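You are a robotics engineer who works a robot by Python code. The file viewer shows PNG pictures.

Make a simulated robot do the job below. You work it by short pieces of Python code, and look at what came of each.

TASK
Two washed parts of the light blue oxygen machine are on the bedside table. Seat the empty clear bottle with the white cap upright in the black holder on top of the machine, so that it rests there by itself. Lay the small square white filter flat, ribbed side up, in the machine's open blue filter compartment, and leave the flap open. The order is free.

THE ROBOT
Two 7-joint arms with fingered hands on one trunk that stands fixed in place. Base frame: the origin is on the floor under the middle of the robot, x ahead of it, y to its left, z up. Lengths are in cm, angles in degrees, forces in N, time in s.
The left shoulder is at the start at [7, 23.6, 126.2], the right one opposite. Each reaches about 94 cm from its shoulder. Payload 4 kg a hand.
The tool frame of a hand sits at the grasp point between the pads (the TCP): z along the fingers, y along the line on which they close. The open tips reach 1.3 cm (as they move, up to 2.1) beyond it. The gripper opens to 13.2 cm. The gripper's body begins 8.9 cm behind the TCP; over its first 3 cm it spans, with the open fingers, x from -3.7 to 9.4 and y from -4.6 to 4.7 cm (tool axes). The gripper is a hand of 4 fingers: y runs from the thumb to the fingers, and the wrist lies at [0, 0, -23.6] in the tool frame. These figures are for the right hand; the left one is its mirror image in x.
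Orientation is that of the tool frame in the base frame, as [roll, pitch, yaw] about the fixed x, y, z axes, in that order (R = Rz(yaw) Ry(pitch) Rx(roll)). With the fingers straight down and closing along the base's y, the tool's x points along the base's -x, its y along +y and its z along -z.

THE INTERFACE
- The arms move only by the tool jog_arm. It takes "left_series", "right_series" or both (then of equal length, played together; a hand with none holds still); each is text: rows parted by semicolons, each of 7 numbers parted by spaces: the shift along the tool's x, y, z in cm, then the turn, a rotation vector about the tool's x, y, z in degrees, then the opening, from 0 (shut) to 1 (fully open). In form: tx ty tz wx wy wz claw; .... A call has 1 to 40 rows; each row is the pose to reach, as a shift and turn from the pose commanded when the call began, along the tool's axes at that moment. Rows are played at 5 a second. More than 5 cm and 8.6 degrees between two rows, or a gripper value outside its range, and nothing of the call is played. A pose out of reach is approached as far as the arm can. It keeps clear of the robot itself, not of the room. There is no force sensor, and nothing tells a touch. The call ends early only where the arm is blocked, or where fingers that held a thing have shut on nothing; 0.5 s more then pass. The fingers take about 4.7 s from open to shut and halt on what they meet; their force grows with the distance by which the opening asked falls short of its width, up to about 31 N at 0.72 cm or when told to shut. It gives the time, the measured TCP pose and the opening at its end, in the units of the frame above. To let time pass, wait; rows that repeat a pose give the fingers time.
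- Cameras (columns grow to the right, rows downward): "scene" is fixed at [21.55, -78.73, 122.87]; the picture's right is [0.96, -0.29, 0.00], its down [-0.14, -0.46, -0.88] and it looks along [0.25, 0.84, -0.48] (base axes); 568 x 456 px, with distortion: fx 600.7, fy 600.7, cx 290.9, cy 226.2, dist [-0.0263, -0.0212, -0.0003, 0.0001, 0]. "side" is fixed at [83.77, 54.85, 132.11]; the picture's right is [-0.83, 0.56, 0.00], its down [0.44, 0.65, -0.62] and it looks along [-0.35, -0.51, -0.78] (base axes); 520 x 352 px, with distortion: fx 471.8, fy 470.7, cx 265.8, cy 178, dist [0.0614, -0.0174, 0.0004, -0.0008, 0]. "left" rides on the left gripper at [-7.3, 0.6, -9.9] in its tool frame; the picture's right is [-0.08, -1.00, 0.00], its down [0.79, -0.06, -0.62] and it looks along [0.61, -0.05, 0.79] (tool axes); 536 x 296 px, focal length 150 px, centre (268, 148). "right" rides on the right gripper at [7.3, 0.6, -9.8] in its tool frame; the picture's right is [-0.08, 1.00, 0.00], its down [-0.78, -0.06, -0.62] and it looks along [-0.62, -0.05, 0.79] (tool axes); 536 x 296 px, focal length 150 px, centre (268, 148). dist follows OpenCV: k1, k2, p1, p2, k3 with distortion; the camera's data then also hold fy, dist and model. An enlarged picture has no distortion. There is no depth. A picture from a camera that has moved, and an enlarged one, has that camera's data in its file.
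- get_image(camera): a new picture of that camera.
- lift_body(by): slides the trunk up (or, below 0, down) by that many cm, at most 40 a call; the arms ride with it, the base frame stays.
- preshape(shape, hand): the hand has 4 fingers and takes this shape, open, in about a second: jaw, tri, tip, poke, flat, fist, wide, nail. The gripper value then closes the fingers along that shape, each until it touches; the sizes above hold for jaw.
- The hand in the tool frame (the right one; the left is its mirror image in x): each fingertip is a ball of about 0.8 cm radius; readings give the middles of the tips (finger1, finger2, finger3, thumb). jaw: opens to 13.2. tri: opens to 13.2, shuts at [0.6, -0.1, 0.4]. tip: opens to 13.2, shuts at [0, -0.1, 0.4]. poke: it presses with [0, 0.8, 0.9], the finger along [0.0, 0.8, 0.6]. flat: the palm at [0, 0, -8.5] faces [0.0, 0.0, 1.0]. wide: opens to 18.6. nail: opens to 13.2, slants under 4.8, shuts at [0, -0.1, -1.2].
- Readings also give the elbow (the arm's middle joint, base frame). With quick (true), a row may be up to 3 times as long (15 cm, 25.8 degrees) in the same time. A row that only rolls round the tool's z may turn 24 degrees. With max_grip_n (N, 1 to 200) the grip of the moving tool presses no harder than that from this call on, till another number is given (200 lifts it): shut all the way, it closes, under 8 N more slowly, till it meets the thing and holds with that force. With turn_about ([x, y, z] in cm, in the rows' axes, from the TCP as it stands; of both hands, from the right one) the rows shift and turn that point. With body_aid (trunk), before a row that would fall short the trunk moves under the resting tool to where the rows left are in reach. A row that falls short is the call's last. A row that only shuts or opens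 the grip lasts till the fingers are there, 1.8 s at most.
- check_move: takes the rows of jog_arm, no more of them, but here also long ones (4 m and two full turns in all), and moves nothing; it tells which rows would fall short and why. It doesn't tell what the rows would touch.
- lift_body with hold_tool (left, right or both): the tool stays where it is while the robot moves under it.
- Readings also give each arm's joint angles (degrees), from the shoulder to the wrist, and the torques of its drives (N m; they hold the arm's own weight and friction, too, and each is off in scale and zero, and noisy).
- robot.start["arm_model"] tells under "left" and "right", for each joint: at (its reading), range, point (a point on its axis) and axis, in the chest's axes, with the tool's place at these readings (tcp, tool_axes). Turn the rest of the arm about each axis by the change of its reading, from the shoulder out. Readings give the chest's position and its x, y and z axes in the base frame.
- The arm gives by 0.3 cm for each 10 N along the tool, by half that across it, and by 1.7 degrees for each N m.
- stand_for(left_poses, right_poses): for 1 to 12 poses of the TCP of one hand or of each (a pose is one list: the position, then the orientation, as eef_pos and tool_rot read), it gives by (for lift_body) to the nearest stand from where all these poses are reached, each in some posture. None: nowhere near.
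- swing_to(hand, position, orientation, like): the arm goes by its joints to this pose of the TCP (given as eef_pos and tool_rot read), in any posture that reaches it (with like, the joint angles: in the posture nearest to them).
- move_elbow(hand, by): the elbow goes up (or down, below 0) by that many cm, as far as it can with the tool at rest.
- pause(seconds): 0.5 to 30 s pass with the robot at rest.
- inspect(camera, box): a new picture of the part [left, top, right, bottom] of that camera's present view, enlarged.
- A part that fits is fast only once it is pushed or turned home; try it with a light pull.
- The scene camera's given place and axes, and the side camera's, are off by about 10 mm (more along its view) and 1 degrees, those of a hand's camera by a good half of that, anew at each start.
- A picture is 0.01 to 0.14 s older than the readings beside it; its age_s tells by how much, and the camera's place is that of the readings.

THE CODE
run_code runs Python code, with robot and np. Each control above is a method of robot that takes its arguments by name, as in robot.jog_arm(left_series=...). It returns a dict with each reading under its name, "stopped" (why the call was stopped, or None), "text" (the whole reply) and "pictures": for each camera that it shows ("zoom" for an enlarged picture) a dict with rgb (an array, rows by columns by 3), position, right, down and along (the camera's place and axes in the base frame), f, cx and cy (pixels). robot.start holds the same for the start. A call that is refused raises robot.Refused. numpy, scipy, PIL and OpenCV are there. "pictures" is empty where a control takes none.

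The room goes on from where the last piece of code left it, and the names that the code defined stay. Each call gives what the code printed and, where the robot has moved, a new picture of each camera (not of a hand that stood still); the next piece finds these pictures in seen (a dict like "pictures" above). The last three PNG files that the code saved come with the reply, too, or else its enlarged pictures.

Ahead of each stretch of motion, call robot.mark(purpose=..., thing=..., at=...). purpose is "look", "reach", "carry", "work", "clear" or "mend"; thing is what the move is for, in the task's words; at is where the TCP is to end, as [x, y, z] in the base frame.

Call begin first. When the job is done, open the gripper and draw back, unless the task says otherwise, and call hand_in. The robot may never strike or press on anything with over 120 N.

Request:
begin()

```text
The code runs in /workdir/runs/start0.
t: 0.0
left_eef_pos: [47.0, 39.32, 80.25]
left_tool_rot: [179.9, -0.1, 180.0]
left_width: 13.19
left_shape: jaw
left_fingertips: [[-2.33, 7.49, 0.54], [0.0, 7.3, 0.49], [2.22, 7.37, 0.53], [0.03, -7.61, 0.41]]
left_joint angles: [7.0, 9.8, 12.5, 104.2, 19.7, -114.4, 58.2]
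left_joint torques: [11.89, 5.52, 2.77, 9.25, -0.11, 0.08, 0.14]
left_elbow: [14.27, 30.51, 92.87]
right_eef_pos: [40.93, -3.33, 74.29]
right_tool_rot: [179.9, -0.1, 180.0]
right_width: 13.21
right_shape: jaw
right_fingertips: [[2.27, 7.41, 0.54], [0.01, 7.44, 0.54], [-2.22, 7.46, 0.48], [0.01, -7.5, 0.42]]
right_joint angles: [59.6, 17.6, -89.1, 95.4, -83.8, -29.7, 75.9]
right_joint torques: [17.36, -2.47, 6.35, 3.31, 0.13, 0.17, 0.01]
right_elbow: [36.32, -30.97, 109.11]
trunk travel left (down, up): [-74.2, 19.8]
chest position: [0.34, 0.05, 126.23]
chest axes: [[1.0, -0.0002, -0.0031], [0.0002, 1.0, -0.0008], [0.0031, 0.0007, 1.0]]
at 0 s; pictures: scene, right, left, side
```

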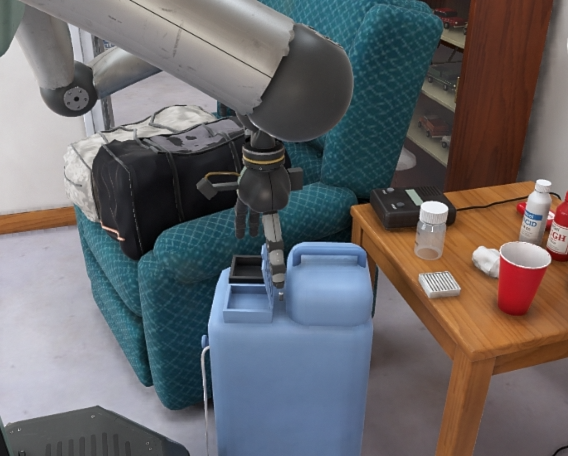

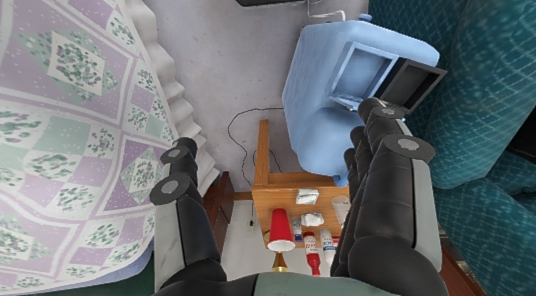

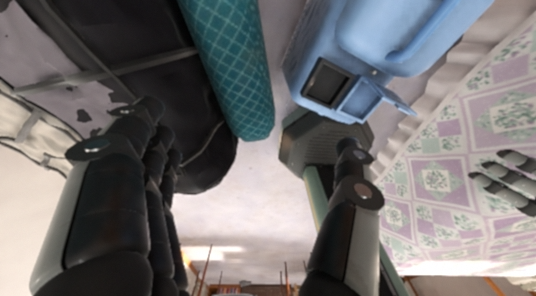

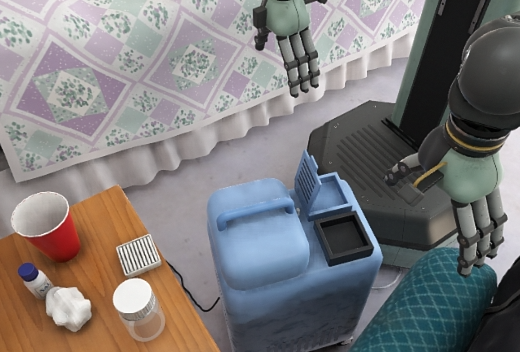

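```python
import pprint
from PIL import Image
S=robot.start
print(S.keys())
for k,v in S['pictures'].items():
    print(k,{a:b for a,b in v.items() if a!='rgb'})
pprint.pprint(S['arm_model'])
Z={}
Z['sc_m']=robot.inspect(camera='scene',box=[200,225,320,335])['pictures']['zoom']
Z['sd_m']=robot.inspect(camera='side',box=[275,140,405,275])['pictures']['zoom']
for k in Z: print(k,Z[k]['rgb'].shape,{a:b for a,b in Z[k].items() if a!='rgb'})
```

```text
dict_keys(['stopped', 'text', 't', 'left_eef_pos', 'left_tool_rot', 'left_width', 'left_shape', 'left_fingertips', 'left_joint angles', 'left_joint torques', 'left_elbow', 'right_eef_pos', 'right_tool_rot', 'right_width', 'right_shape', 'right_fingertips', 'right_joint angles', 'right_joint torques', 'right_elbow', 'trunk travel left (down, up)', 'chest position', 'chest axes', 'pictures', 'arm_model'])
scene {'position': array([ 21.55, -78.73, 122.87]), 'right': array([ 0.9569, -0.2904,  0.    ]), 'down': array([-0.1401, -0.4618, -0.8758]), 'along': array([ 0.2543,  0.8381, -0.4826]), 'f': 600.7, 'cx': 290.9, 'cy': 226.2, 'fy': 600.7, 'dist': array([-0.0263, -0.0212, -0.0003,  0.0001,  0.    ]), 'model': 'radial', 'age_s': 0.075}
right {'position': array([33.63, -2.66, 84.03]), 'right': array([7.960e-02, 9.969e-01, 9.000e-04]), 'down': array([ 0.7847, -0.0632,  0.6167]), 'along': array([ 0.6147, -0.0484, -0.7872]), 'f': 150.0, 'cx': 268.0, 'cy': 148.0, 'age_s': 0.086}
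left {'position': array([54.32, 39.96, 90.1 ]), 'right': array([ 7.600e-02, -9.971e-01, -4.000e-04]), 'down': array([-0.7842, -0.0601,  0.6175]), 'along': array([-0.6157, -0.0466, -0.7866]), 'f': 150.0, 'cx': 268.0, 'cy': 148.0, 'age_s': 0.073}
side {'position': array([ 83.77,  54.85, 132.11]), 'right': array([-0.8258,  0.5639,  0.    ]), 'down': array([ 0.4425,  0.6481, -0.6198]), 'along': array([-0.3495, -0.5119, -0.7847]), 'f': 471.8, 'cx': 265.8, 'cy': 178.0, 'fy': 470.7, 'dist': array([ 0.0614, -0.0174,  0.0004, -0.0008,  0.    ]), 'model': 'radial', 'age_s': 0.09}
{'left': {'at': [7.01, 9.84, 12.52, 104.2, 19.73, -114.42, 58.16],
          'axis': [[0.0, -1.0, -0.0008],
                   [0.9921, -0.0001, 0.1251],
                   [-0.1232, -0.1717, 0.9774],
                   [0.236, -0.9617, -0.1391],
                   [-0.3559, -0.2188, 0.9085],
                   [0.5274, -0.8496, 0.002],
                   [-0.0052, -0.0009, 1.0]],
          'point': [[6.61, 16.13, 0.06],
                    [6.61, 23.46, 0.07],
                    [7.9, 25.25, -10.12],
                    [13.92, 30.09, -33.39],
                    [40.37, 35.4, -25.2],
                    [46.42, 39.16, -21.92],
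                    [46.45, 39.17, -27.42]],
          'range': [[-66.0, 170.0],
                    [-23.0, 147.0],
                    [-147.0, 147.0],
                    [2.0, 144.0],
                    [-84.0, 84.0],
                    [-115.0, 115.0],
                    [-172.0, 172.0]],
          'slides': [False, False, False, False, False, False, False],
          'tcp': [46.55, 39.18, -45.56],
          'tool_axes': [[-1.0, 0.0001, -0.0052],
                        [0.0001, 1.0, 0.0009],
                        [0.0052, 0.0009, -1.0]]},
 'right': {'at': [59.62, 17.58, -89.1, 95.39, -83.8, -29.66, 75.94],
           'axis': [[0.0, -1.0, -0.0008],
                    [-0.5031, 0.0006, -0.8642],
                    [0.8238, -0.3017, -0.4798],
                    [0.4989, -0.0157, 0.8665],
                    [0.8455, -0.2108, -0.4907],
                    [0.2432, 0.97, 0.0022],
                    [0.0052, 0.001, -1.0]],
           'point': [[6.61, -16.32, 0.04],
                     [6.61, -23.65, 0.03],
                     [15.2, -26.79, -4.97],
                     [36.08, -31.13, -17.07],
                     [44.06, -4.41, -21.18],
                     [40.33, -3.46, -28.02],
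                     [40.36, -3.45, -33.52]],
           'range': [[-66.0, 170.0],
                     [-23.0, 147.0],
                     [-147.0, 147.0],
                     [2.0, 144.0],
                     [-84.0, 84.0],
                     [-115.0, 115.0],
                     [-172.0, 172.0]],
           'slides': [False, False, False, False, False, False, False],
           'tcp': [40.45, -3.44, -51.66],
           'tool_axes': [[-1.0, 0.0003, -0.0052],
                         [0.0003, 1.0, 0.001],
                         [0.0052, 0.001, -1.0]]}}
sc_m (453, 568, 3) {'position': array([ 21.55, -78.73, 122.87]), 'right': array([ 0.9569, -0.2904,  0.    ]), 'down': array([-0.1401, -0.4618, -0.8758]), 'along': array([ 0.2543,  0.8381, -0.4826]), 'f': 2470.7, 'cx': 411.3, 'cy': 4.7, 'age_s': 0.075}
sd_m (353, 520, 3) {'position': array([ 83.77,  54.85, 132.11]), 'right': array([-0.8258,  0.5639,  0.    ]), 'down': array([ 0.4425,  0.6481, -0.6198]), 'along': array([-0.3495, -0.5119, -0.7847]), 'f': 1234.0, 'cx': 66.7, 'cy': 99.5, 'age_s': 0.09}
at 0 s; pictures: 002_zoom.png, 003_zoom.png
```

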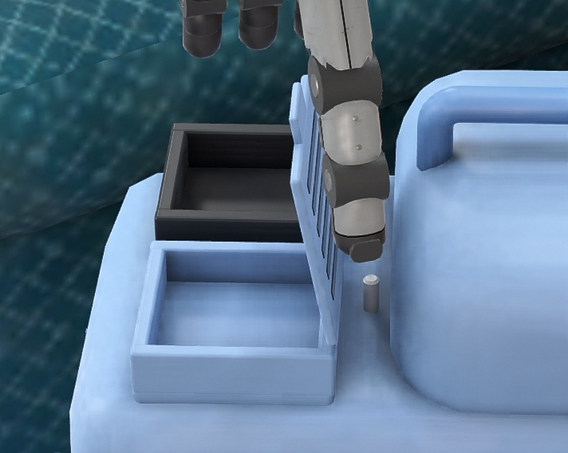

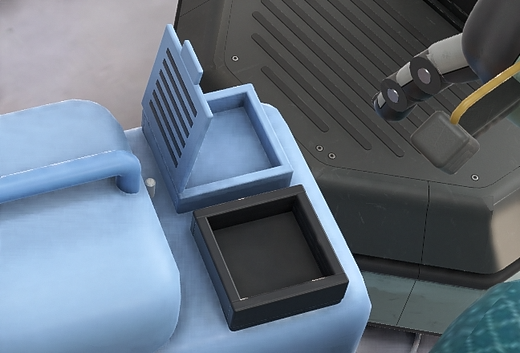

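```python
Z['sc_t']=robot.inspect(camera='scene',box=[385,195,505,305])['pictures']['zoom']
Z['sd_t']=robot.inspect(camera='side',box=[80,225,200,350])['pictures']['zoom']
Z['r_m']=robot.inspect(camera='right',box=[320,30,455,130])['pictures']['zoom']
for k in Z: print(k,Z[k]['rgb'].shape,{a:b for a,b in Z[k].items() if a!='rgb'})
```

```text
sc_m (453, 568, 3) {'position': array([ 21.55, -78.73, 122.87]), 'right': array([ 0.9569, -0.2904,  0.    ]), 'down': array([-0.1401, -0.4618, -0.8758]), 'along': array([ 0.2543,  0.8381, -0.4826]), 'f': 2470.7, 'cx': 411.3, 'cy': 4.7, 'age_s': 0.075}
sd_m (353, 520, 3) {'position': array([ 83.77,  54.85, 132.11]), 'right': array([-0.8258,  0.5639,  0.    ]), 'down': array([ 0.4425,  0.6481, -0.6198]), 'along': array([-0.3495, -0.5119, -0.7847]), 'f': 1234.0, 'cx': 66.7, 'cy': 99.5, 'age_s': 0.09}
sc_t (453, 568, 3) {'position': array([ 21.55, -78.73, 122.87]), 'right': array([ 0.9569, -0.2904,  0.    ]), 'down': array([-0.1401, -0.4618, -0.8758]), 'along': array([ 0.2543,  0.8381, -0.4826]), 'f': 2465.1, 'cx': -350.6, 'cy': 128.2, 'age_s': 0.075}
sd_t (353, 520, 3) {'position': array([ 83.77,  54.85, 132.11]), 'right': array([-0.8258,  0.5639,  0.    ]), 'down': array([ 0.4425,  0.6481, -0.6198]), 'along': array([-0.3495, -0.5119, -0.7847]), 'f': 1341.2, 'cx': 613.8, 'cy': -132.6, 'age_s': 0.09}
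r_m (296, 536, 3) {'position': array([33.63, -2.66, 84.03]), 'right': array([7.960e-02, 9.969e-01, 9.000e-04]), 'down': array([ 0.7847, -0.0632,  0.6167]), 'along': array([ 0.6147, -0.0484, -0.7872]), 'f': 444.0, 'cx': -85.7, 'cy': 349.3, 'age_s': 0.086}
at 0 s; pictures: 004_zoom.png, 005_zoom.png, 006_zoom.png
```

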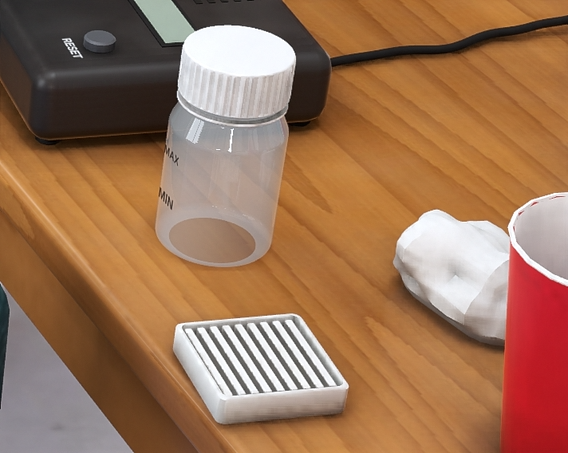

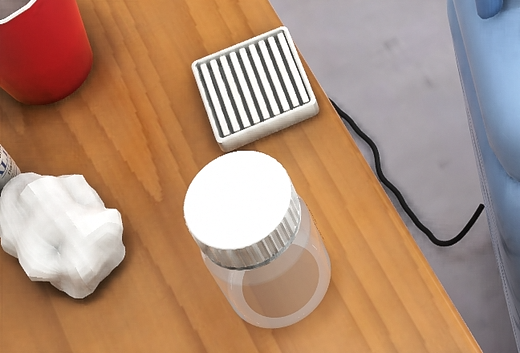

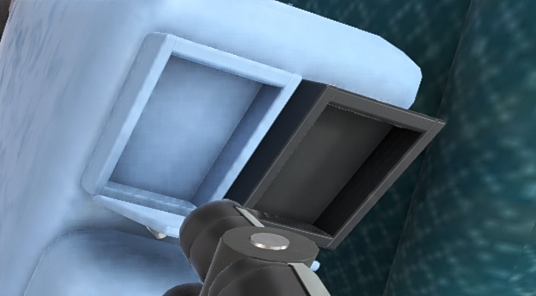

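```python
import cv2
from scipy.spatial.transform import Rotation as Rot
def ray(c,u,v):
    if 'dist' in c:
        K=np.array([[c['f'],0,c['cx']],[0,c['fy'],c['cy']],[0,0,1]])
        x,y=cv2.undistortPoints(np.array([[[u,v]]],float),K,np.array(c['dist']))[0,0]
    else:
        x=(u-c['cx'])/c['f'];y=(v-c['cy'])/c['f']
    d=c['along']+x*c['right']+y*c['down']
    return np.array(c['position']),d/np.linalg.norm(d)
def tri(*obs):
    A=np.zeros((3,3));b=np.zeros(3);rs=[]
    for c,u,v in obs:
        o,d=ray(c,u,v);M=np.eye(3)-np.outer(d,d);A+=M;b+=M@o;rs.append((o,M))
    p=np.linalg.solve(A,b)
    return p.round(2),[round(float(np.linalg.norm(M@(p-o))),2) for o,M in rs]
def onz(c,u,v,z):
    o,d=ray(c,u,v);return (o+d*(z-o[2])/d[2])
def proj(c,p):
    q=np.array(p,float)-c['position'];z=q@c['along']
    return np.stack([c['cx']+c['f']*(q@c['right'])/z,c['cy']+c['f']*(q@c['down'])/z],-1)
print('filter')
for a,b in [((176,324),(316,101)),((298,314),(219,143)),((349,387),(191,62)),((222,398),(286,26))]:
    print(tri((Z['sc_t'],*a),(Z['sd_t'],*b)))
print('cap',tri((Z['sc_t'],239,51),(Z['sd_t'],238,199)))
print('bottom',tri((Z['sc_t'],213,238),(Z['sd_t'],281,282)))
print('holder')
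for a,b,c in [((173,124),(349,281),(446,122)),((155,217),(303,185),(327,84))]:
    print(tri((Z['sc_m'],*a),(Z['sd_m'],*b)),tri((Z['sc_m'],*a),(Z['sd_m'],*b),(Z['r_m'],*c)))
print('comp')
for a,b,c in [((151,242),(292,169),(302,76)),((131,354),(251,85),(166,35))]:
    print(tri((Z['sc_m'],*a),(Z['sd_m'],*b)),tri((Z['sc_m'],*a),(Z['sd_m'],*b),(Z['r_m'],*c)))
print('pin',tri((Z['sc_m'],371,278),(Z['sd_m'],150,182)))
Z['l_m']=robot.inspect(camera='left',box=[290,45,425,130])['pictures']['zoom']
Z['r_t']=robot.inspect(camera='right',box=[250,165,370,255])['pictures']['zoom']
Z['sd_h']=robot.inspect(camera='side',box=[235,0,345,105])['pictures']['zoom']
```

```text
filter
(array([75.91, 10.45, 56.22]), [0.33, 0.33])
(array([82.19,  9.66, 56.13]), [0.33, 0.33])
(array([81.29,  3.34, 56.16]), [0.36, 0.36])
(array([75.07,  4.28, 56.15]), [0.3, 0.3])
cap (array([82.86, 19.11, 65.99]), [0.34, 0.34])
bottom (array([82.85, 19.27, 54.78]), [0.34, 0.34])
holder
(array([41.84, 29.7 , 55.22]), [0.36, 0.36]) (array([41.8 , 29.4 , 54.85]), [0.7, 0.2, 0.61])
(array([39.13, 21.55, 55.18]), [0.29, 0.29]) (array([39.1 , 21.19, 54.9 ]), [0.63, 0.2, 0.6])
comp
(array([38.62, 19.84, 54.9 ]), [0.35, 0.35]) (array([38.61, 19.56, 54.7 ]), [0.59, 0.23, 0.47])
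(array([35.91, 11.58, 54.74]), [0.27, 0.27]) (array([35.96, 11.28, 54.64]), [0.49, 0.2, 0.46])
pin (array([48.15, 14.49, 54.48]), [0.32, 0.32])
at 0 s; pictures: 007_zoom.png, 008_zoom.png, 009_zoom.png
```

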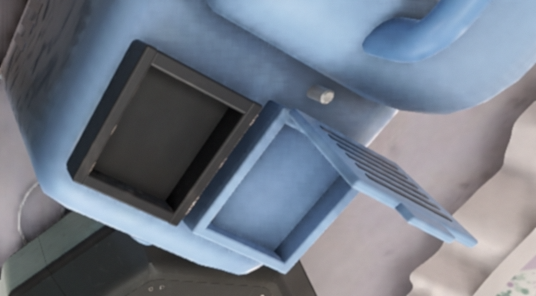

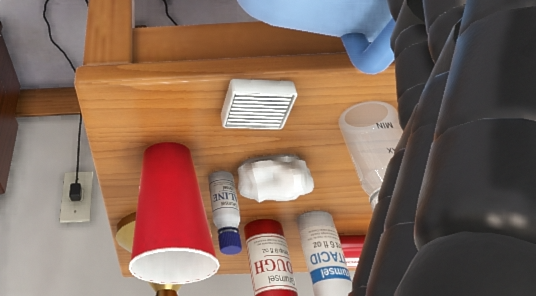

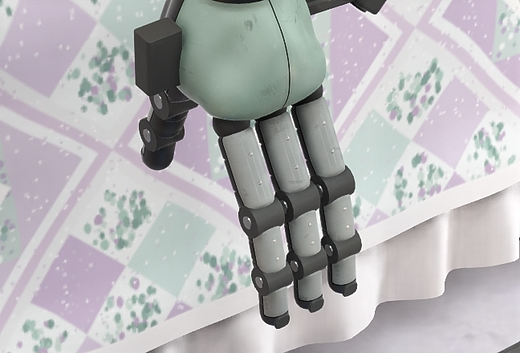

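```python
def show(c,name,s=2,pts=None,crop=None,lines=None):
    im=np.ascontiguousarray(c['rgb'].astype(np.uint8))
    x0,y0=0,0
    if crop: x0,y0,x1,y1=crop; im=im[y0:y1,x0:x1]
    im=cv2.resize(im,None,fx=s,fy=s,interpolation=cv2.INTER_CUBIC)
    f=lambda p:(int(round((p[0]-x0+.5)*s-.5)),int(round((p[1]-y0+.5)*s-.5)))
    if pts is not None:
        for p in pts: cv2.circle(im,f(p),3,(255,0,0),1)
    if lines is not None:
        for L in lines:
            for a,b in zip(L[:-1],L[1:]): cv2.line(im,f(a),f(b),(255,0,0),1,cv2.LINE_AA)
    Image.fromarray(im).save(name)
show(Z['sc_m'],'a.png');show(Z['sd_m'],'b.png');show(Z['l_m'],'c.png')
```

```text
at 0 s; pictures: a.png, b.png, c.png
```

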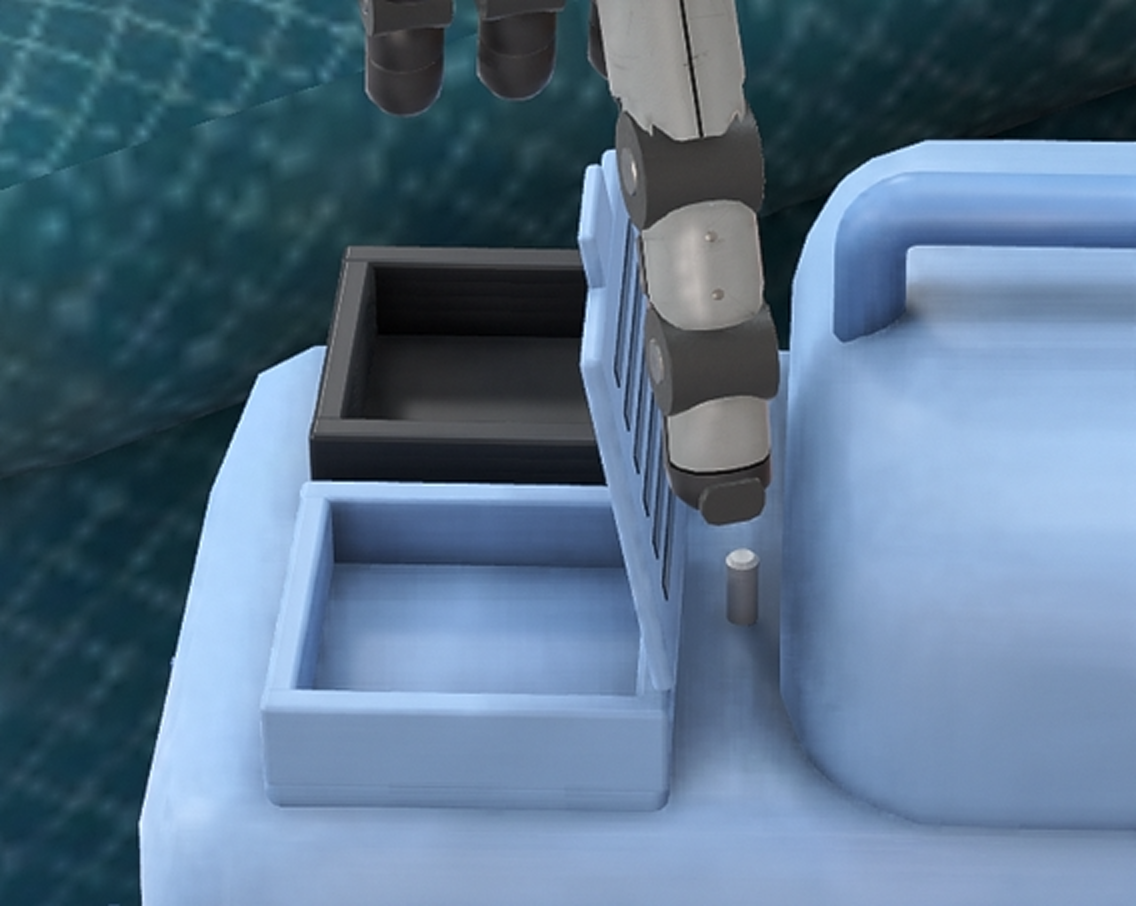

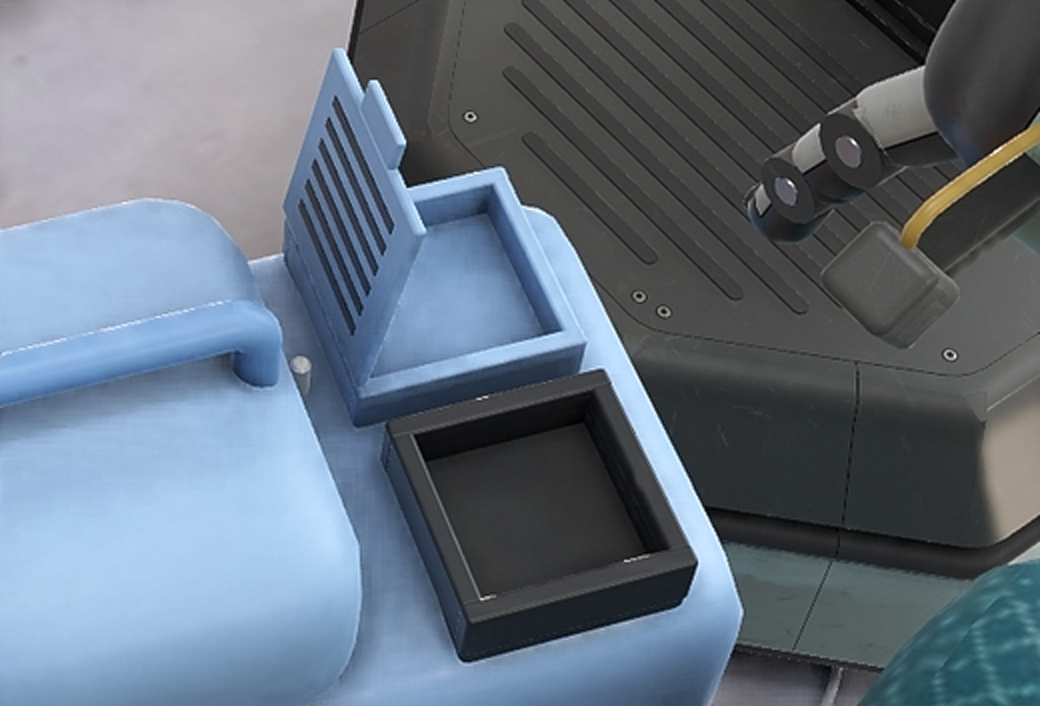

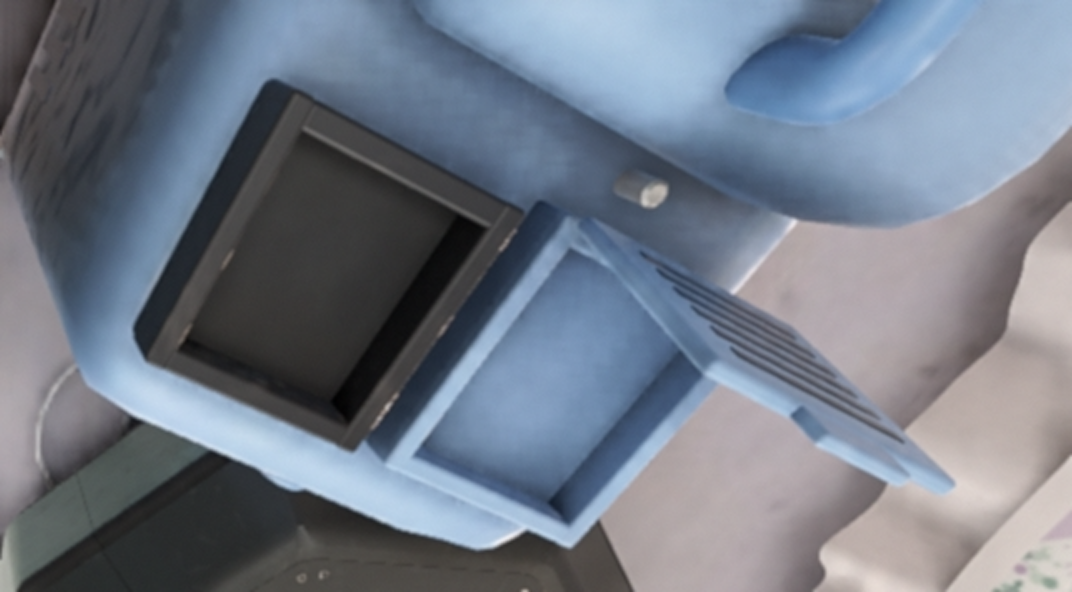

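```python
show(Z['r_m'],'a2.png');show(Z['sc_t'],'b2.png');show(Z['sd_t'],'c2.png')
```

```text
at 0 s; pictures: a2.png, b2.png, c2.png
```

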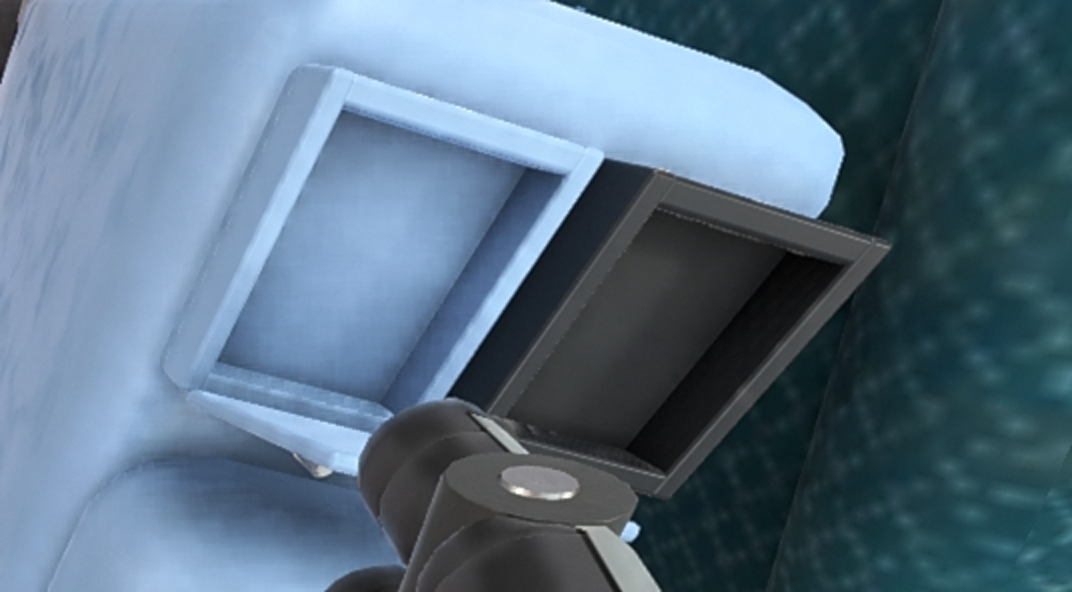

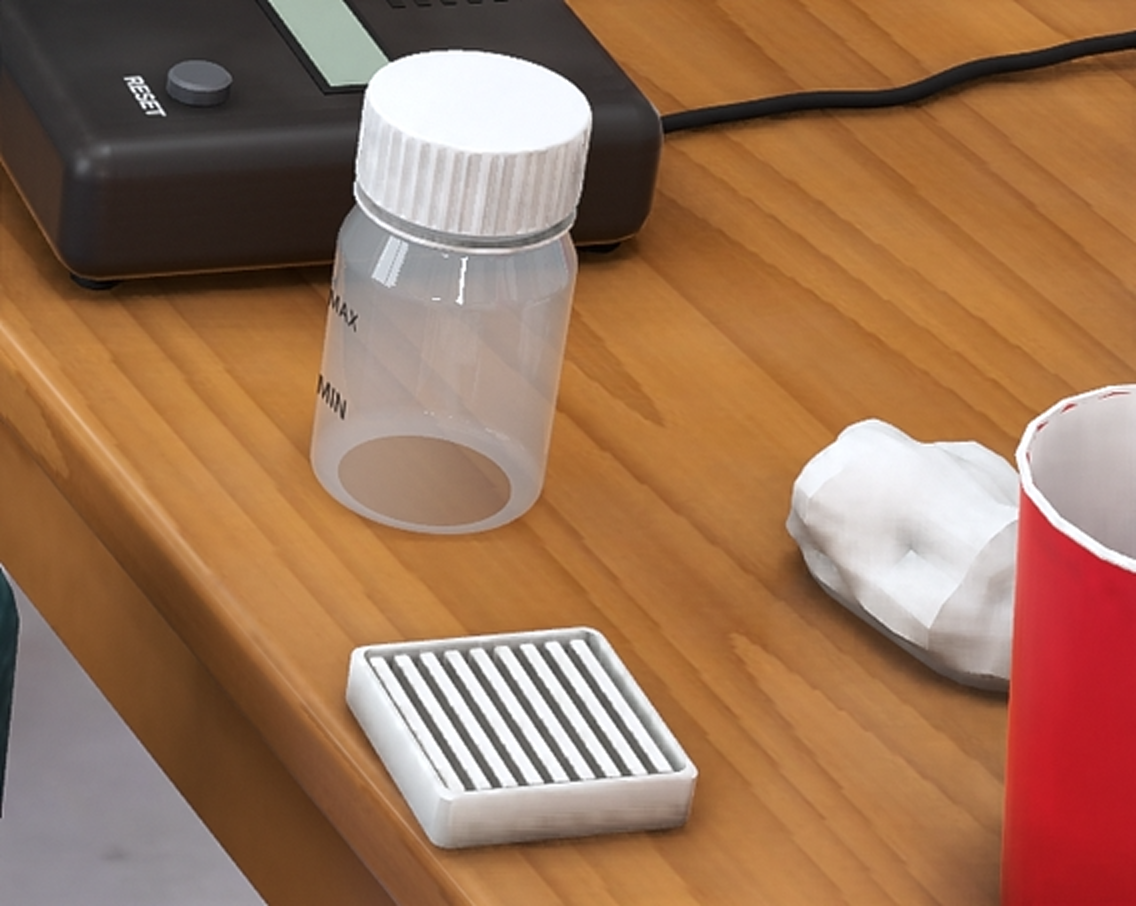

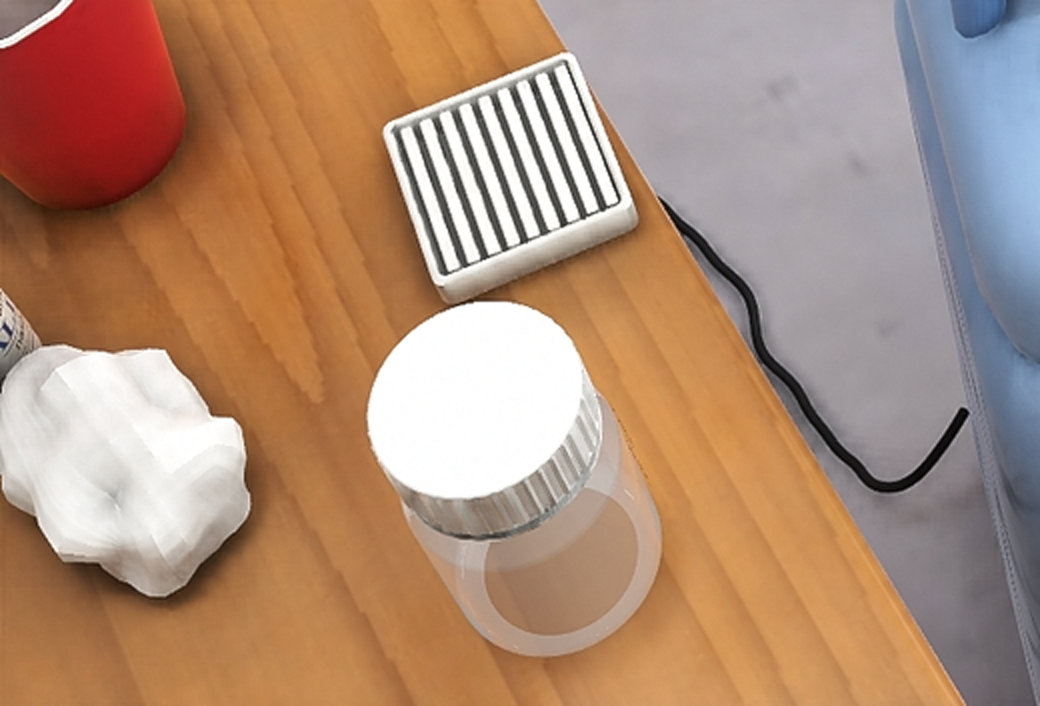

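```python
def Rm(rpy): return Rot.from_euler('xyz',rpy,degrees=True).as_matrix()
def tips(s,h): return np.array(s[h+'_eef_pos'])+np.array(s[h+'_fingertips'])@Rm(s[h+'_tool_rot']).T
Z['sd_l']=robot.inspect(camera='side',box=[430,205,520,290])['pictures']['zoom']
Z['sc_h']=robot.inspect(camera='scene',box=[215,205,315,305])['pictures']['zoom']
print(tips(S,'right'),tips(S,'left'))
show(Z['sd_h'],'a.png',pts=proj(Z['sd_h'],tips(S,'right')))
show(Z['sd_l'],'b.png',pts=proj(Z['sd_l'],tips(S,'left')))
show(Z['sc_h'],'c.png',pts=proj(Z['sc_h'],tips(S,'right')))
print(proj(Z['sd_h'],tips(S,'right'))*2,proj(Z['sd_l'],tips(S,'left'))*2,proj(Z['sc_h'],tips(S,'right'))*2,proj(Z['sd_m'],tips(S,'left'))*2)
```

```text
[[ 38.65908355   4.08093119  73.7668964 ]
 [ 40.9190802    4.11093115  73.76300432]
 [ 43.14918159   4.1308264   73.81914696]
 [ 40.91924413 -10.82925554  73.85692879]] [[49.32907679 46.81093107 79.71900752]
 [46.99916703 46.62084409 79.77274237]
 [44.77910081 46.6909138  79.73673929]
 [46.96926128 31.71072718 79.82677168]]
[[671.59435176 590.10193632]
 [606.24983779 622.17076777]
 [540.46032167 652.51429345]
 [300.17634393 337.99433367]] [[ 487.87449567  605.09608354]
 [ 586.47505753  512.18124507]
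 [ 689.07803203  441.37395412]
 [-118.06315999 -155.16879809]] [[374.21451524 323.80025712]
 [496.30082793 304.85035008]
 [615.39721669 283.76340425]
 [727.28394359 755.13440607]] [[1163.81441062  717.12355658]
 [1225.53667173  658.96046082]
 [1289.76437454  614.63631075]
 [ 784.50782761  241.21077622]]
at 0 s; pictures: a.png, b.png, c.png
```

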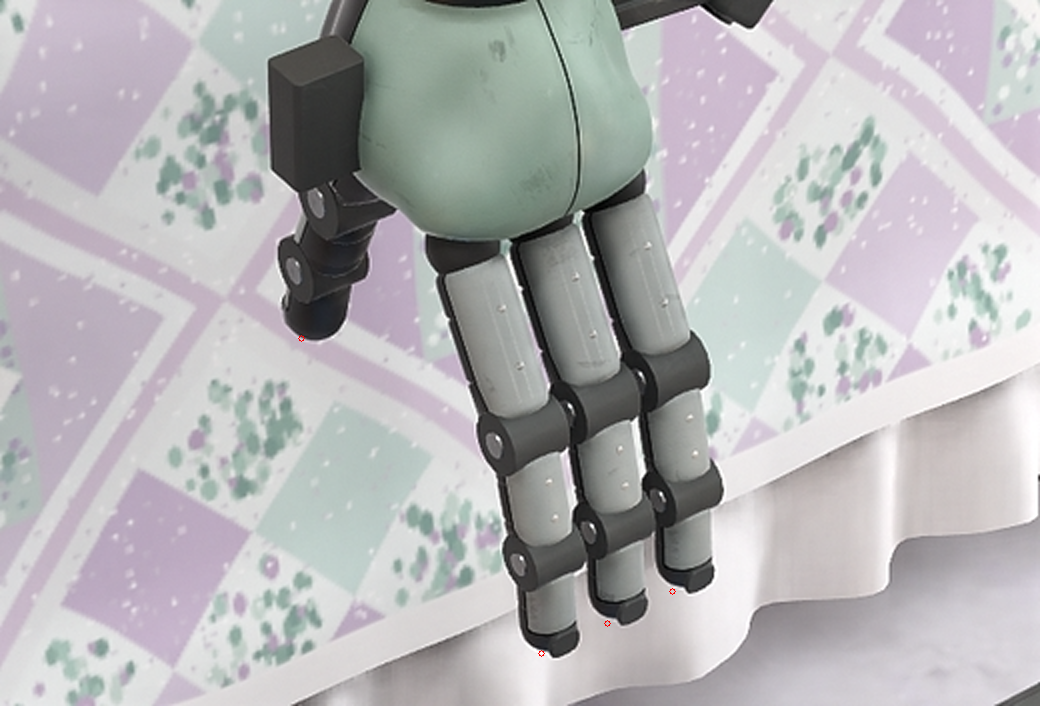

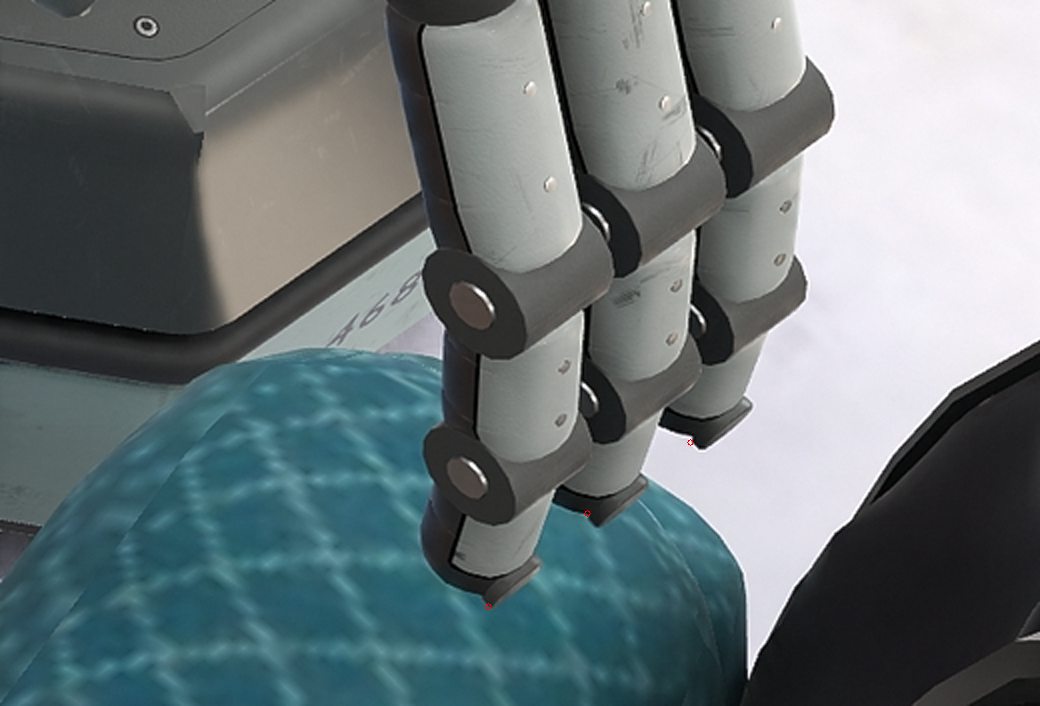

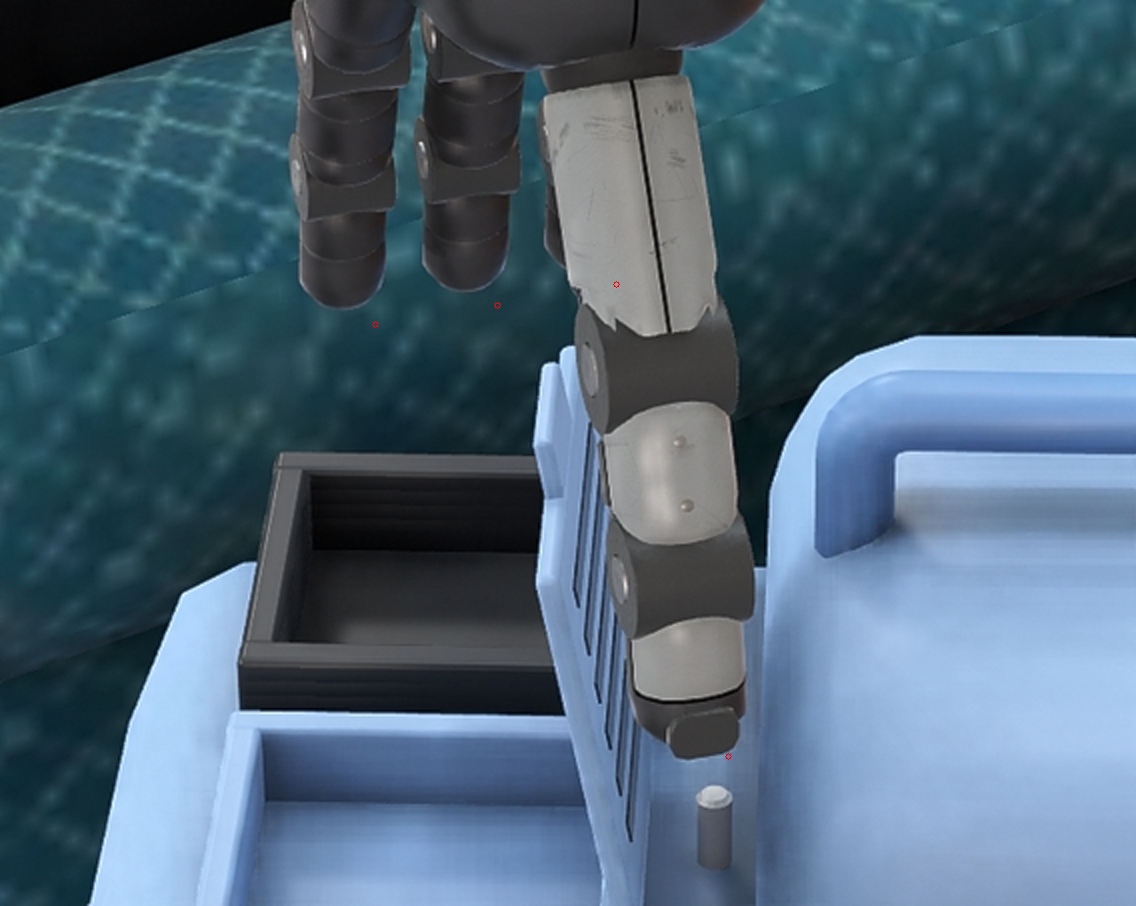

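```python
from scipy.optimize import least_squares
CAM={'sc':0,'sd':1,'l':2,'r':3}
def adj(c,p):
    B=np.stack([c['right'],c['down'],c['along']],1)
    U,_,Vt=np.linalg.svd(B);B=U@Vt
    B2=B@Rot.from_rotvec(np.radians(p[3:6])).as_matrix()
    d=dict(c);d['position']=c['position']+B@p[:3];d['right'],d['down'],d['along']=B2.T
    return d
OBS={
'H1':dict(sc_m=(367,262),sd_m=(667,549),l_m=(178,350),r_m=(852,264)),
'H2':dict(sc_m=(341,418),sd_m=(592,389),l_m=(346,424),r_m=(659,203)),
'H3':dict(sd_m=(411,435),l_m=(490,227)),
'H4':dict(sd_m=(480,599),l_m=(303,127),r_m=(666,476)),
'HO1':dict(sc_m=(346,247),sd_m=(698,563),l_m=(147,361),r_m=(892,244)),
'HO2':dict(sc_m=(310,438),sd_m=(605,370),l_m=(352,449),r_m=(655,168)),
'HO3':dict(sd_m=(386,422),l_m=(524,212)),
'HO4':dict(sd_m=(467,622),l_m=(297,91),r_m=(667,500)),
'HF2':dict(sd_m=(585,420),l_m=(333,402)),
'C1':dict(sc_m=(328,500),sd_m=(563,331),l_m=(413,456),r_m=(569,176)),
'C2':dict(sc_m=(294,689),sd_m=(492,185),l_m=(568,524),r_m=(346,102)),
'CO1':dict(sc_m=(303,483),sd_m=(585,343),l_m=(386,465),r_m=(604,152)),
'CO2':dict(sc_m=(262,709),sd_m=(503,167),l_m=(570,548),r_m=(337,67)),
'CF1':dict(sc_m=(333,563),r_m=(527,168)),
'CF2':dict(sd_m=(488,212),l_m=(550,502)),
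'PIN':dict(sc_m=(742,556),sd_m=(301,365),l_m=(652,193)),
'FL1':dict(sc_m=(610,152),sd_m=(419,234),l_m=(712,370)),
'FL2':dict(sc_m=(592,362),sd_m=(339,49),l_m=(947,488)),
'F1':dict(sc_t=(351,647),sd_t=(634,204),r_t=(595,187)),
'F2':dict(sc_t=(597,626),sd_t=(436,287),r_t=(564,259)),
'F3':dict(sc_t=(701,775),sd_t=(381,124),r_t=(444,255)),
'F4':dict(sc_t=(443,799),sd_t=(573,50),r_t=(470,185)),
'CAP':dict(sc_t=(478,102),sd_t=(477,399)),
'BOT':dict(sc_t=(424,480),sd_t=(561,560)),
}
tr,tl=tips(S,'right'),tips(S,'left')
KN=[('sc_h',tr[0],(341,265),4),('sc_h',tr[1],(464,248),4),('sc_h',tr[3],(689,692),6),
('sd_h',tr[0],(684,561),4),('sd_h',tr[1],(617,593),4),('sd_h',tr[2],(548,625),4),('sd_h',tr[3],(315,307),3),
('sd_l',tl[0],(474,541),7),('sd_m',tl[3],(783,203),4)]
LEVEL=[['H1','H2','H3','H4'],['HO1','HO2','HO3','HO4'],['C1','C2'],['F1','F2','F3','F4']]
def ba():
    global CP,P
    names=list(OBS)
    x0=np.concatenate([np.zeros(24)]+[tri(*[(Z[k],u/2,v/2) for k,(u,v) in OBS[n].items()])[0] for n in names])
    def res(x):
        cp=x[:24].reshape(4,6);pts=dict(zip(names,x[24:].reshape(-1,3)))
        C={k:adj(Z[k],cp[CAM[k.split('_')[0]]]) for k in Z}
        r=[(cp/np.array([[.8,.8,1.2,.7,.7,.7]]*2+[[.4,.4,.6,.4,.4,.4]]*2)).ravel()]
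        for n in names:
            for k,uv in OBS[n].items(): r.append((proj(C[k],pts[n])*2-np.array(uv)-.5)/2.5)
        for k,p,uv,s in KN: r.append((proj(C[k],p)*2-np.array(uv)-.5)/s)
        for L in LEVEL:
            z=np.array([pts[n][2] for n in L]);r.append((z-z.mean())/.05)
        r.append((pts['CAP']-pts['BOT'])[:2]/.1)
        return np.concatenate(r)
    o=least_squares(res,x0,loss='soft_l1')
    CP=o.x[:24].reshape(4,6);P=dict(zip(names,o.x[24:].reshape(-1,3)))
    print(CP.round(2),'rms',np.sqrt(np.mean(o.fun**2)),abs(o.fun).max())
    for n in names: print(n,P[n].round(2))
ba()
def A(k): return adj(Z[k],CP[CAM[k.split('_')[0]]])
```

```text
[[-0.04 -0.1  -1.21 -0.62  0.4  -0.26]
 [ 0.21  0.75 -0.75 -0.17 -0.33 -0.25]
 [ 0.72 -0.07  0.13 -0.08  0.33 -0.09]
 [-0.31  0.08 -0.09  0.08 -0.01  0.08]] rms 0.41498602007538066 1.8088273167826914
H1 [42.68 28.91 53.53]
H2 [40.44 22.03 53.5 ]
H3 [47.43 19.73 53.51]
H4 [49.71 26.66 53.5 ]
HO1 [42.23 29.89 53.48]
HO2 [39.5  21.51 53.45]
HO3 [47.91 18.78 53.47]
HO4 [50.65 27.14 53.48]
HF2 [40.82 22.3  52.14]
C1 [39.45 19.11 53.2 ]
C2 [37.08 11.9  53.18]
CO1 [38.99 19.98 53.18]
CO2 [36.18 11.39 53.19]
CF1 [39.51 19.07 51.3 ]
CF2 [37.5  12.3  52.11]
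PIN [48.69 14.5  52.79]
FL1 [46.33 17.52 62.91]
FL2 [43.61  8.99 62.9 ]
F1 [77.   10.43 54.51]
F2 [83.48  9.58 54.49]
F3 [82.57  3.1  54.5 ]
F4 [76.12  4.04 54.51]
CAP [84.02 19.2  64.47]
BOT [84.02 19.21 52.94]
at 0 s; pictures: none, as the robot has not moved
```

```python
for k,n in [('sc_0','scene'),('sd_0','side'),('l_0','left'),('r_0','right')]: Z[k]=S['pictures'][n]
print('handle L',tri((A('sc_m'),450,95),(A('sd_m'),122,158)))
print('handle R',tri((A('sc_0'),361,251),(A('sd_0'),222,217)))
print('cup',tri((A('sc_0'),525,255),(A('sd_0'),40,213)))
print('tissue',tri((A('sc_0'),488,260),(A('sd_0'),68,308)))
print('tab',tri((A('sc_m'),296,84),(A('sd_m'),200,72)),tri((A('sc_m'),293,117),(A('sd_m'),187,41)))
# heights by vertical drop in scene picture
def zdrop(c,p,v):
    zs=np.linspace(p[2]-6,p[2],601);e=[abs(proj(c,[p[0],p[1],z])[1]-v) for z in zs];return zs[int(np.argmin(e))]
print('comp floor',zdrop(A('sc_m'),P['C1'],563.5/2),'holder floor',zdrop(A('sc_m'),P['H1'],334.5/2),'machine top',zdrop(A('sc_m'),P['CO2'],807/2),'table',zdrop(A('sc_t'),P['F4'],852/2))
print('device',[onz(A('sc_0'),u,v,57).round(1) for u,v in [(386,213),(456,208),(436,186),(371,190)]])
def Rt(th,ps):
    t=np.radians(th)
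    R=np.array([[-np.cos(t),0,np.sin(t)],[0,1,0],[-np.sin(t),0,-np.cos(t)]])
    return Rot.from_euler('z',ps,degrees=True).as_matrix()@R
def rpy(R): return Rot.from_matrix(R).as_euler('xyz',degrees=True)
Fc=np.mean([P[k] for k in ['F1','F2','F3','F4']],0);print(Fc)
for th in (30,35,40):
    poses=[[79.8,6.8,54.4,*rpy(Rt(th,-7.7))],[79.8,6.8,68,*rpy(Rt(th,-7.7))],[41.9,14.3,54.4,*rpy(Rt(th,-18))],[41,14.5,68,*rpy(Rt(th,-18))],[84,19.2,59.5,*rpy(Rt(45,-10))],[45,24.3,57.5,*rpy(Rt(45,-18))],[45,24.3,74,*rpy(Rt(45,-18))]]
    print(th,robot.stand_for(left_poses=[[float(x) for x in p] for p in poses])['text'])
```

```text
handle L (array([53.06, 16.18, 61.51]), [0.06, 0.06])
handle R (array([64.57, 12.43, 61.04]), [0.06, 0.06])
cup (array([90.6 , -3.13, 64.89]), [0.12, 0.12])
tissue (array([93.53, 10.23, 55.08]), [0.31, 0.31])
tab (array([45.21, 14.76, 64.28]), [0.04, 0.04]) (array([44.29, 11.95, 64.35]), [0.0, 0.0])
comp floor 51.28130080705989 holder floor 51.2866505972818 machine top 50.32264174261799 table 52.927150235848856
device [array([79.6, 32.4, 57. ]), array([96.8, 30. , 57. ]), array([98.2, 42.2, 57. ]), array([81.2, 44.7, 57. ])]
[79.79160425  6.78837107 54.50452947]
30 by: None
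35 by: None
40 by: None
at 0 s; pictures: scene, side
```

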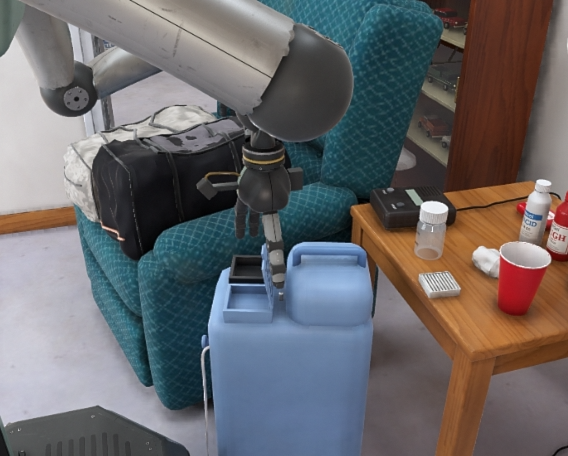

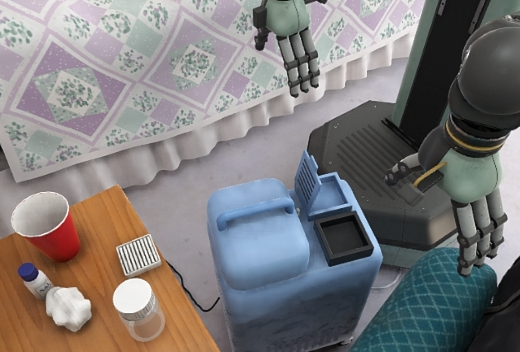

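```python
AM=S['arm_model']['left']
def fk(q,AM=AM):
    R=np.eye(3);t=np.zeros(3);pts=[]
    for i in range(7):
        ax=np.array(AM['axis'][i]);ax/=np.linalg.norm(ax);p=np.array(AM['point'][i])
        pts.append(R@p+t)
        Ri=Rot.from_rotvec(ax*np.radians(q[i]-AM['at'][i])).as_matrix()
        t=R@(p-Ri@p)+t;R=R@Ri
    return R@np.array(AM['tcp'])+t,R@np.array(AM['tool_axes']).T,np.array(pts)
lo,hi=np.array(AM['range']).T
def ik(p,R,dz,q0=None):
    q0=np.array(AM['at'] if q0 is None else q0);ch=np.array([0.4,0.05,126.0+dz])
    def r(q):
        a,B,_=fk(q);return np.concatenate([a+ch-p,np.degrees(Rot.from_matrix(B@R.T).as_rotvec())*.5,(q-q0)*.003])
    o=least_squares(r,np.clip(q0,lo+1.1,hi-1.1),bounds=(lo+1,hi-1))
    return o.x,np.linalg.norm(o.fun[:6]),fk(o.x)[2]+ch
for nm,p,R in [('F30',[79.8,6.8,54.4],Rt(30,-7.7)),('F40',[79.8,6.8,54.4],Rt(40,-7.7)),('C30',[41.9,14.3,54.4],Rt(30,-18)),('C30up',[41,14.5,68],Rt(30,-18)),('C40up',[41,14.5,68],Rt(40,-18)),('B45',[84,19.2,59.5],Rt(45,-10)),('H45',[45,24.3,57.5],Rt(45,-18)),('H45up',[45,24.3,74],Rt(45,-18))]:
    print(nm,robot.stand_for(left_poses=[[float(x) for x in [*p,*rpy(R)]]])['text'])
    for dz in (-15,-20,-25,-30):
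        q,e,pts=ik(np.array(p),R,dz);print('   ',dz,q.round(0),round(e,2),pts[3].round(0))
```

```text
F30 by: -50.0
    -15 [ 54. -11. -14.  10.   0. -34. 100.] 1.58 [36. 16. 93.]
    -20 [ 50. -14.  -2.  24.  11. -45.  82.] 0.02 [35. 15. 87.]
    -25 [ 45. -14.  -4.  41.  16. -56.  77.] 0.01 [33. 15. 80.]
    -30 [ 45. -14.  -6.  50.  19. -65.  76.] 0.0 [33. 15. 74.]
F40 by: -50.0
    -15 [ 50. -12.  -8.  12.   5. -23.  92.] 0.12 [35. 16. 92.]
    -20 [ 39. -15.   1.  40.  13. -38.  75.] 0.01 [31. 14. 82.]
    -25 [ 37. -15.  -2.  52.  16. -48.  74.] 0.0 [30. 14. 76.]
    -30 [ 36. -15.  -5.  60.  19. -56.  73.] 0.0 [29. 14. 71.]
C30 by: 0.0
    -15 [-26. -14.   0. 114.  -2. -60.  65.] 0.0 [-5. 15. 79.]
    -20 [-27. -13.  -3. 122.   4. -68.  62.] 0.0 [-5. 15. 74.]
    -25 [-25.  -7. -10. 130.  15. -76.  60.] 0.0 [-5. 19. 69.]
    -30 [-20.   4. -18. 136.  20. -86.  69.] 0.0 [-2. 25. 62.]
C30up by: 0.0
    -15 [-23.   2. -16. 135.  21. -82.  65.] 0.0 [-4. 24. 78.]
    -20 [-18.   8. -18. 141.  16. -92.  76.] 0.0 [-1. 27. 72.]
    -25 [  33.   44.  -77.  143.   83. -106.   74.] 1.18 [23. 45. 79.]
    -30 [  43.   43.  -78.  143.   83. -114.   76.] 3.24 [26. 45. 77.]
C40up by: 0.0
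    -15 [-32. -15.   3. 136. -23. -66.  82.] 0.01 [-8. 15. 81.]
    -20 [-30. -22. -11. 143.  29. -76.  33.] 0.04 [-6. 10. 77.]
    -25 [  9.  34. -57. 143.  83. -89.  55.] 2.8 [14. 41. 72.]
    -30 [  32.   41.  -69.  143.   83. -104.   69.] 5.13 [23. 44. 73.]
B45 by: -50.0
    -15 [ 46.  -6.  19.  30.  -0. -31.  64.] 0.01 [34. 21. 89.]
    -20 [ 41.  -9.  17.  46.   1. -42.  65.] 0.01 [32. 19. 82.]
    -25 [ 41. -10.  16.  55.   3. -51.  65.] 0.0 [32. 18. 77.]
    -30 [ 41. -11.  14.  62.   5. -58.  64.] 0.0 [32. 18. 72.]
H45 by: 0.0
    -15 [   9.  -22.   36.  110.   83. -104.  -52.] 8.15 [15. 12. 79.]
    -20 [   2.  -22.   24.  121.   83. -101.  -41.] 5.75 [11. 12. 74.]
    -25 [ -1. -22.  17. 129.  83. -98. -35.] 3.13 [ 9. 11. 68.]
    -30 [ -3. -22.  13. 135.  83. -96. -31.] 0.43 [ 8. 11. 63.]
H45up by: 0.0
    -15 [ -4. -22.  11. 137.  78. -96. -25.] 0.02 [ 8. 11. 78.]
    -20 [  -6.    5.   -7.  143.   83. -101.    3.] 0.27 [ 6. 26. 71.]
    -25 [   2.   21.  -13.  143.   83. -110.   19.] 2.46 [11. 35. 69.]
    -30 [  10.   31.  -20.  143.   83. -114.   31.] 4.3 [16. 40. 67.]
at 0 s; pictures: scene, side
```

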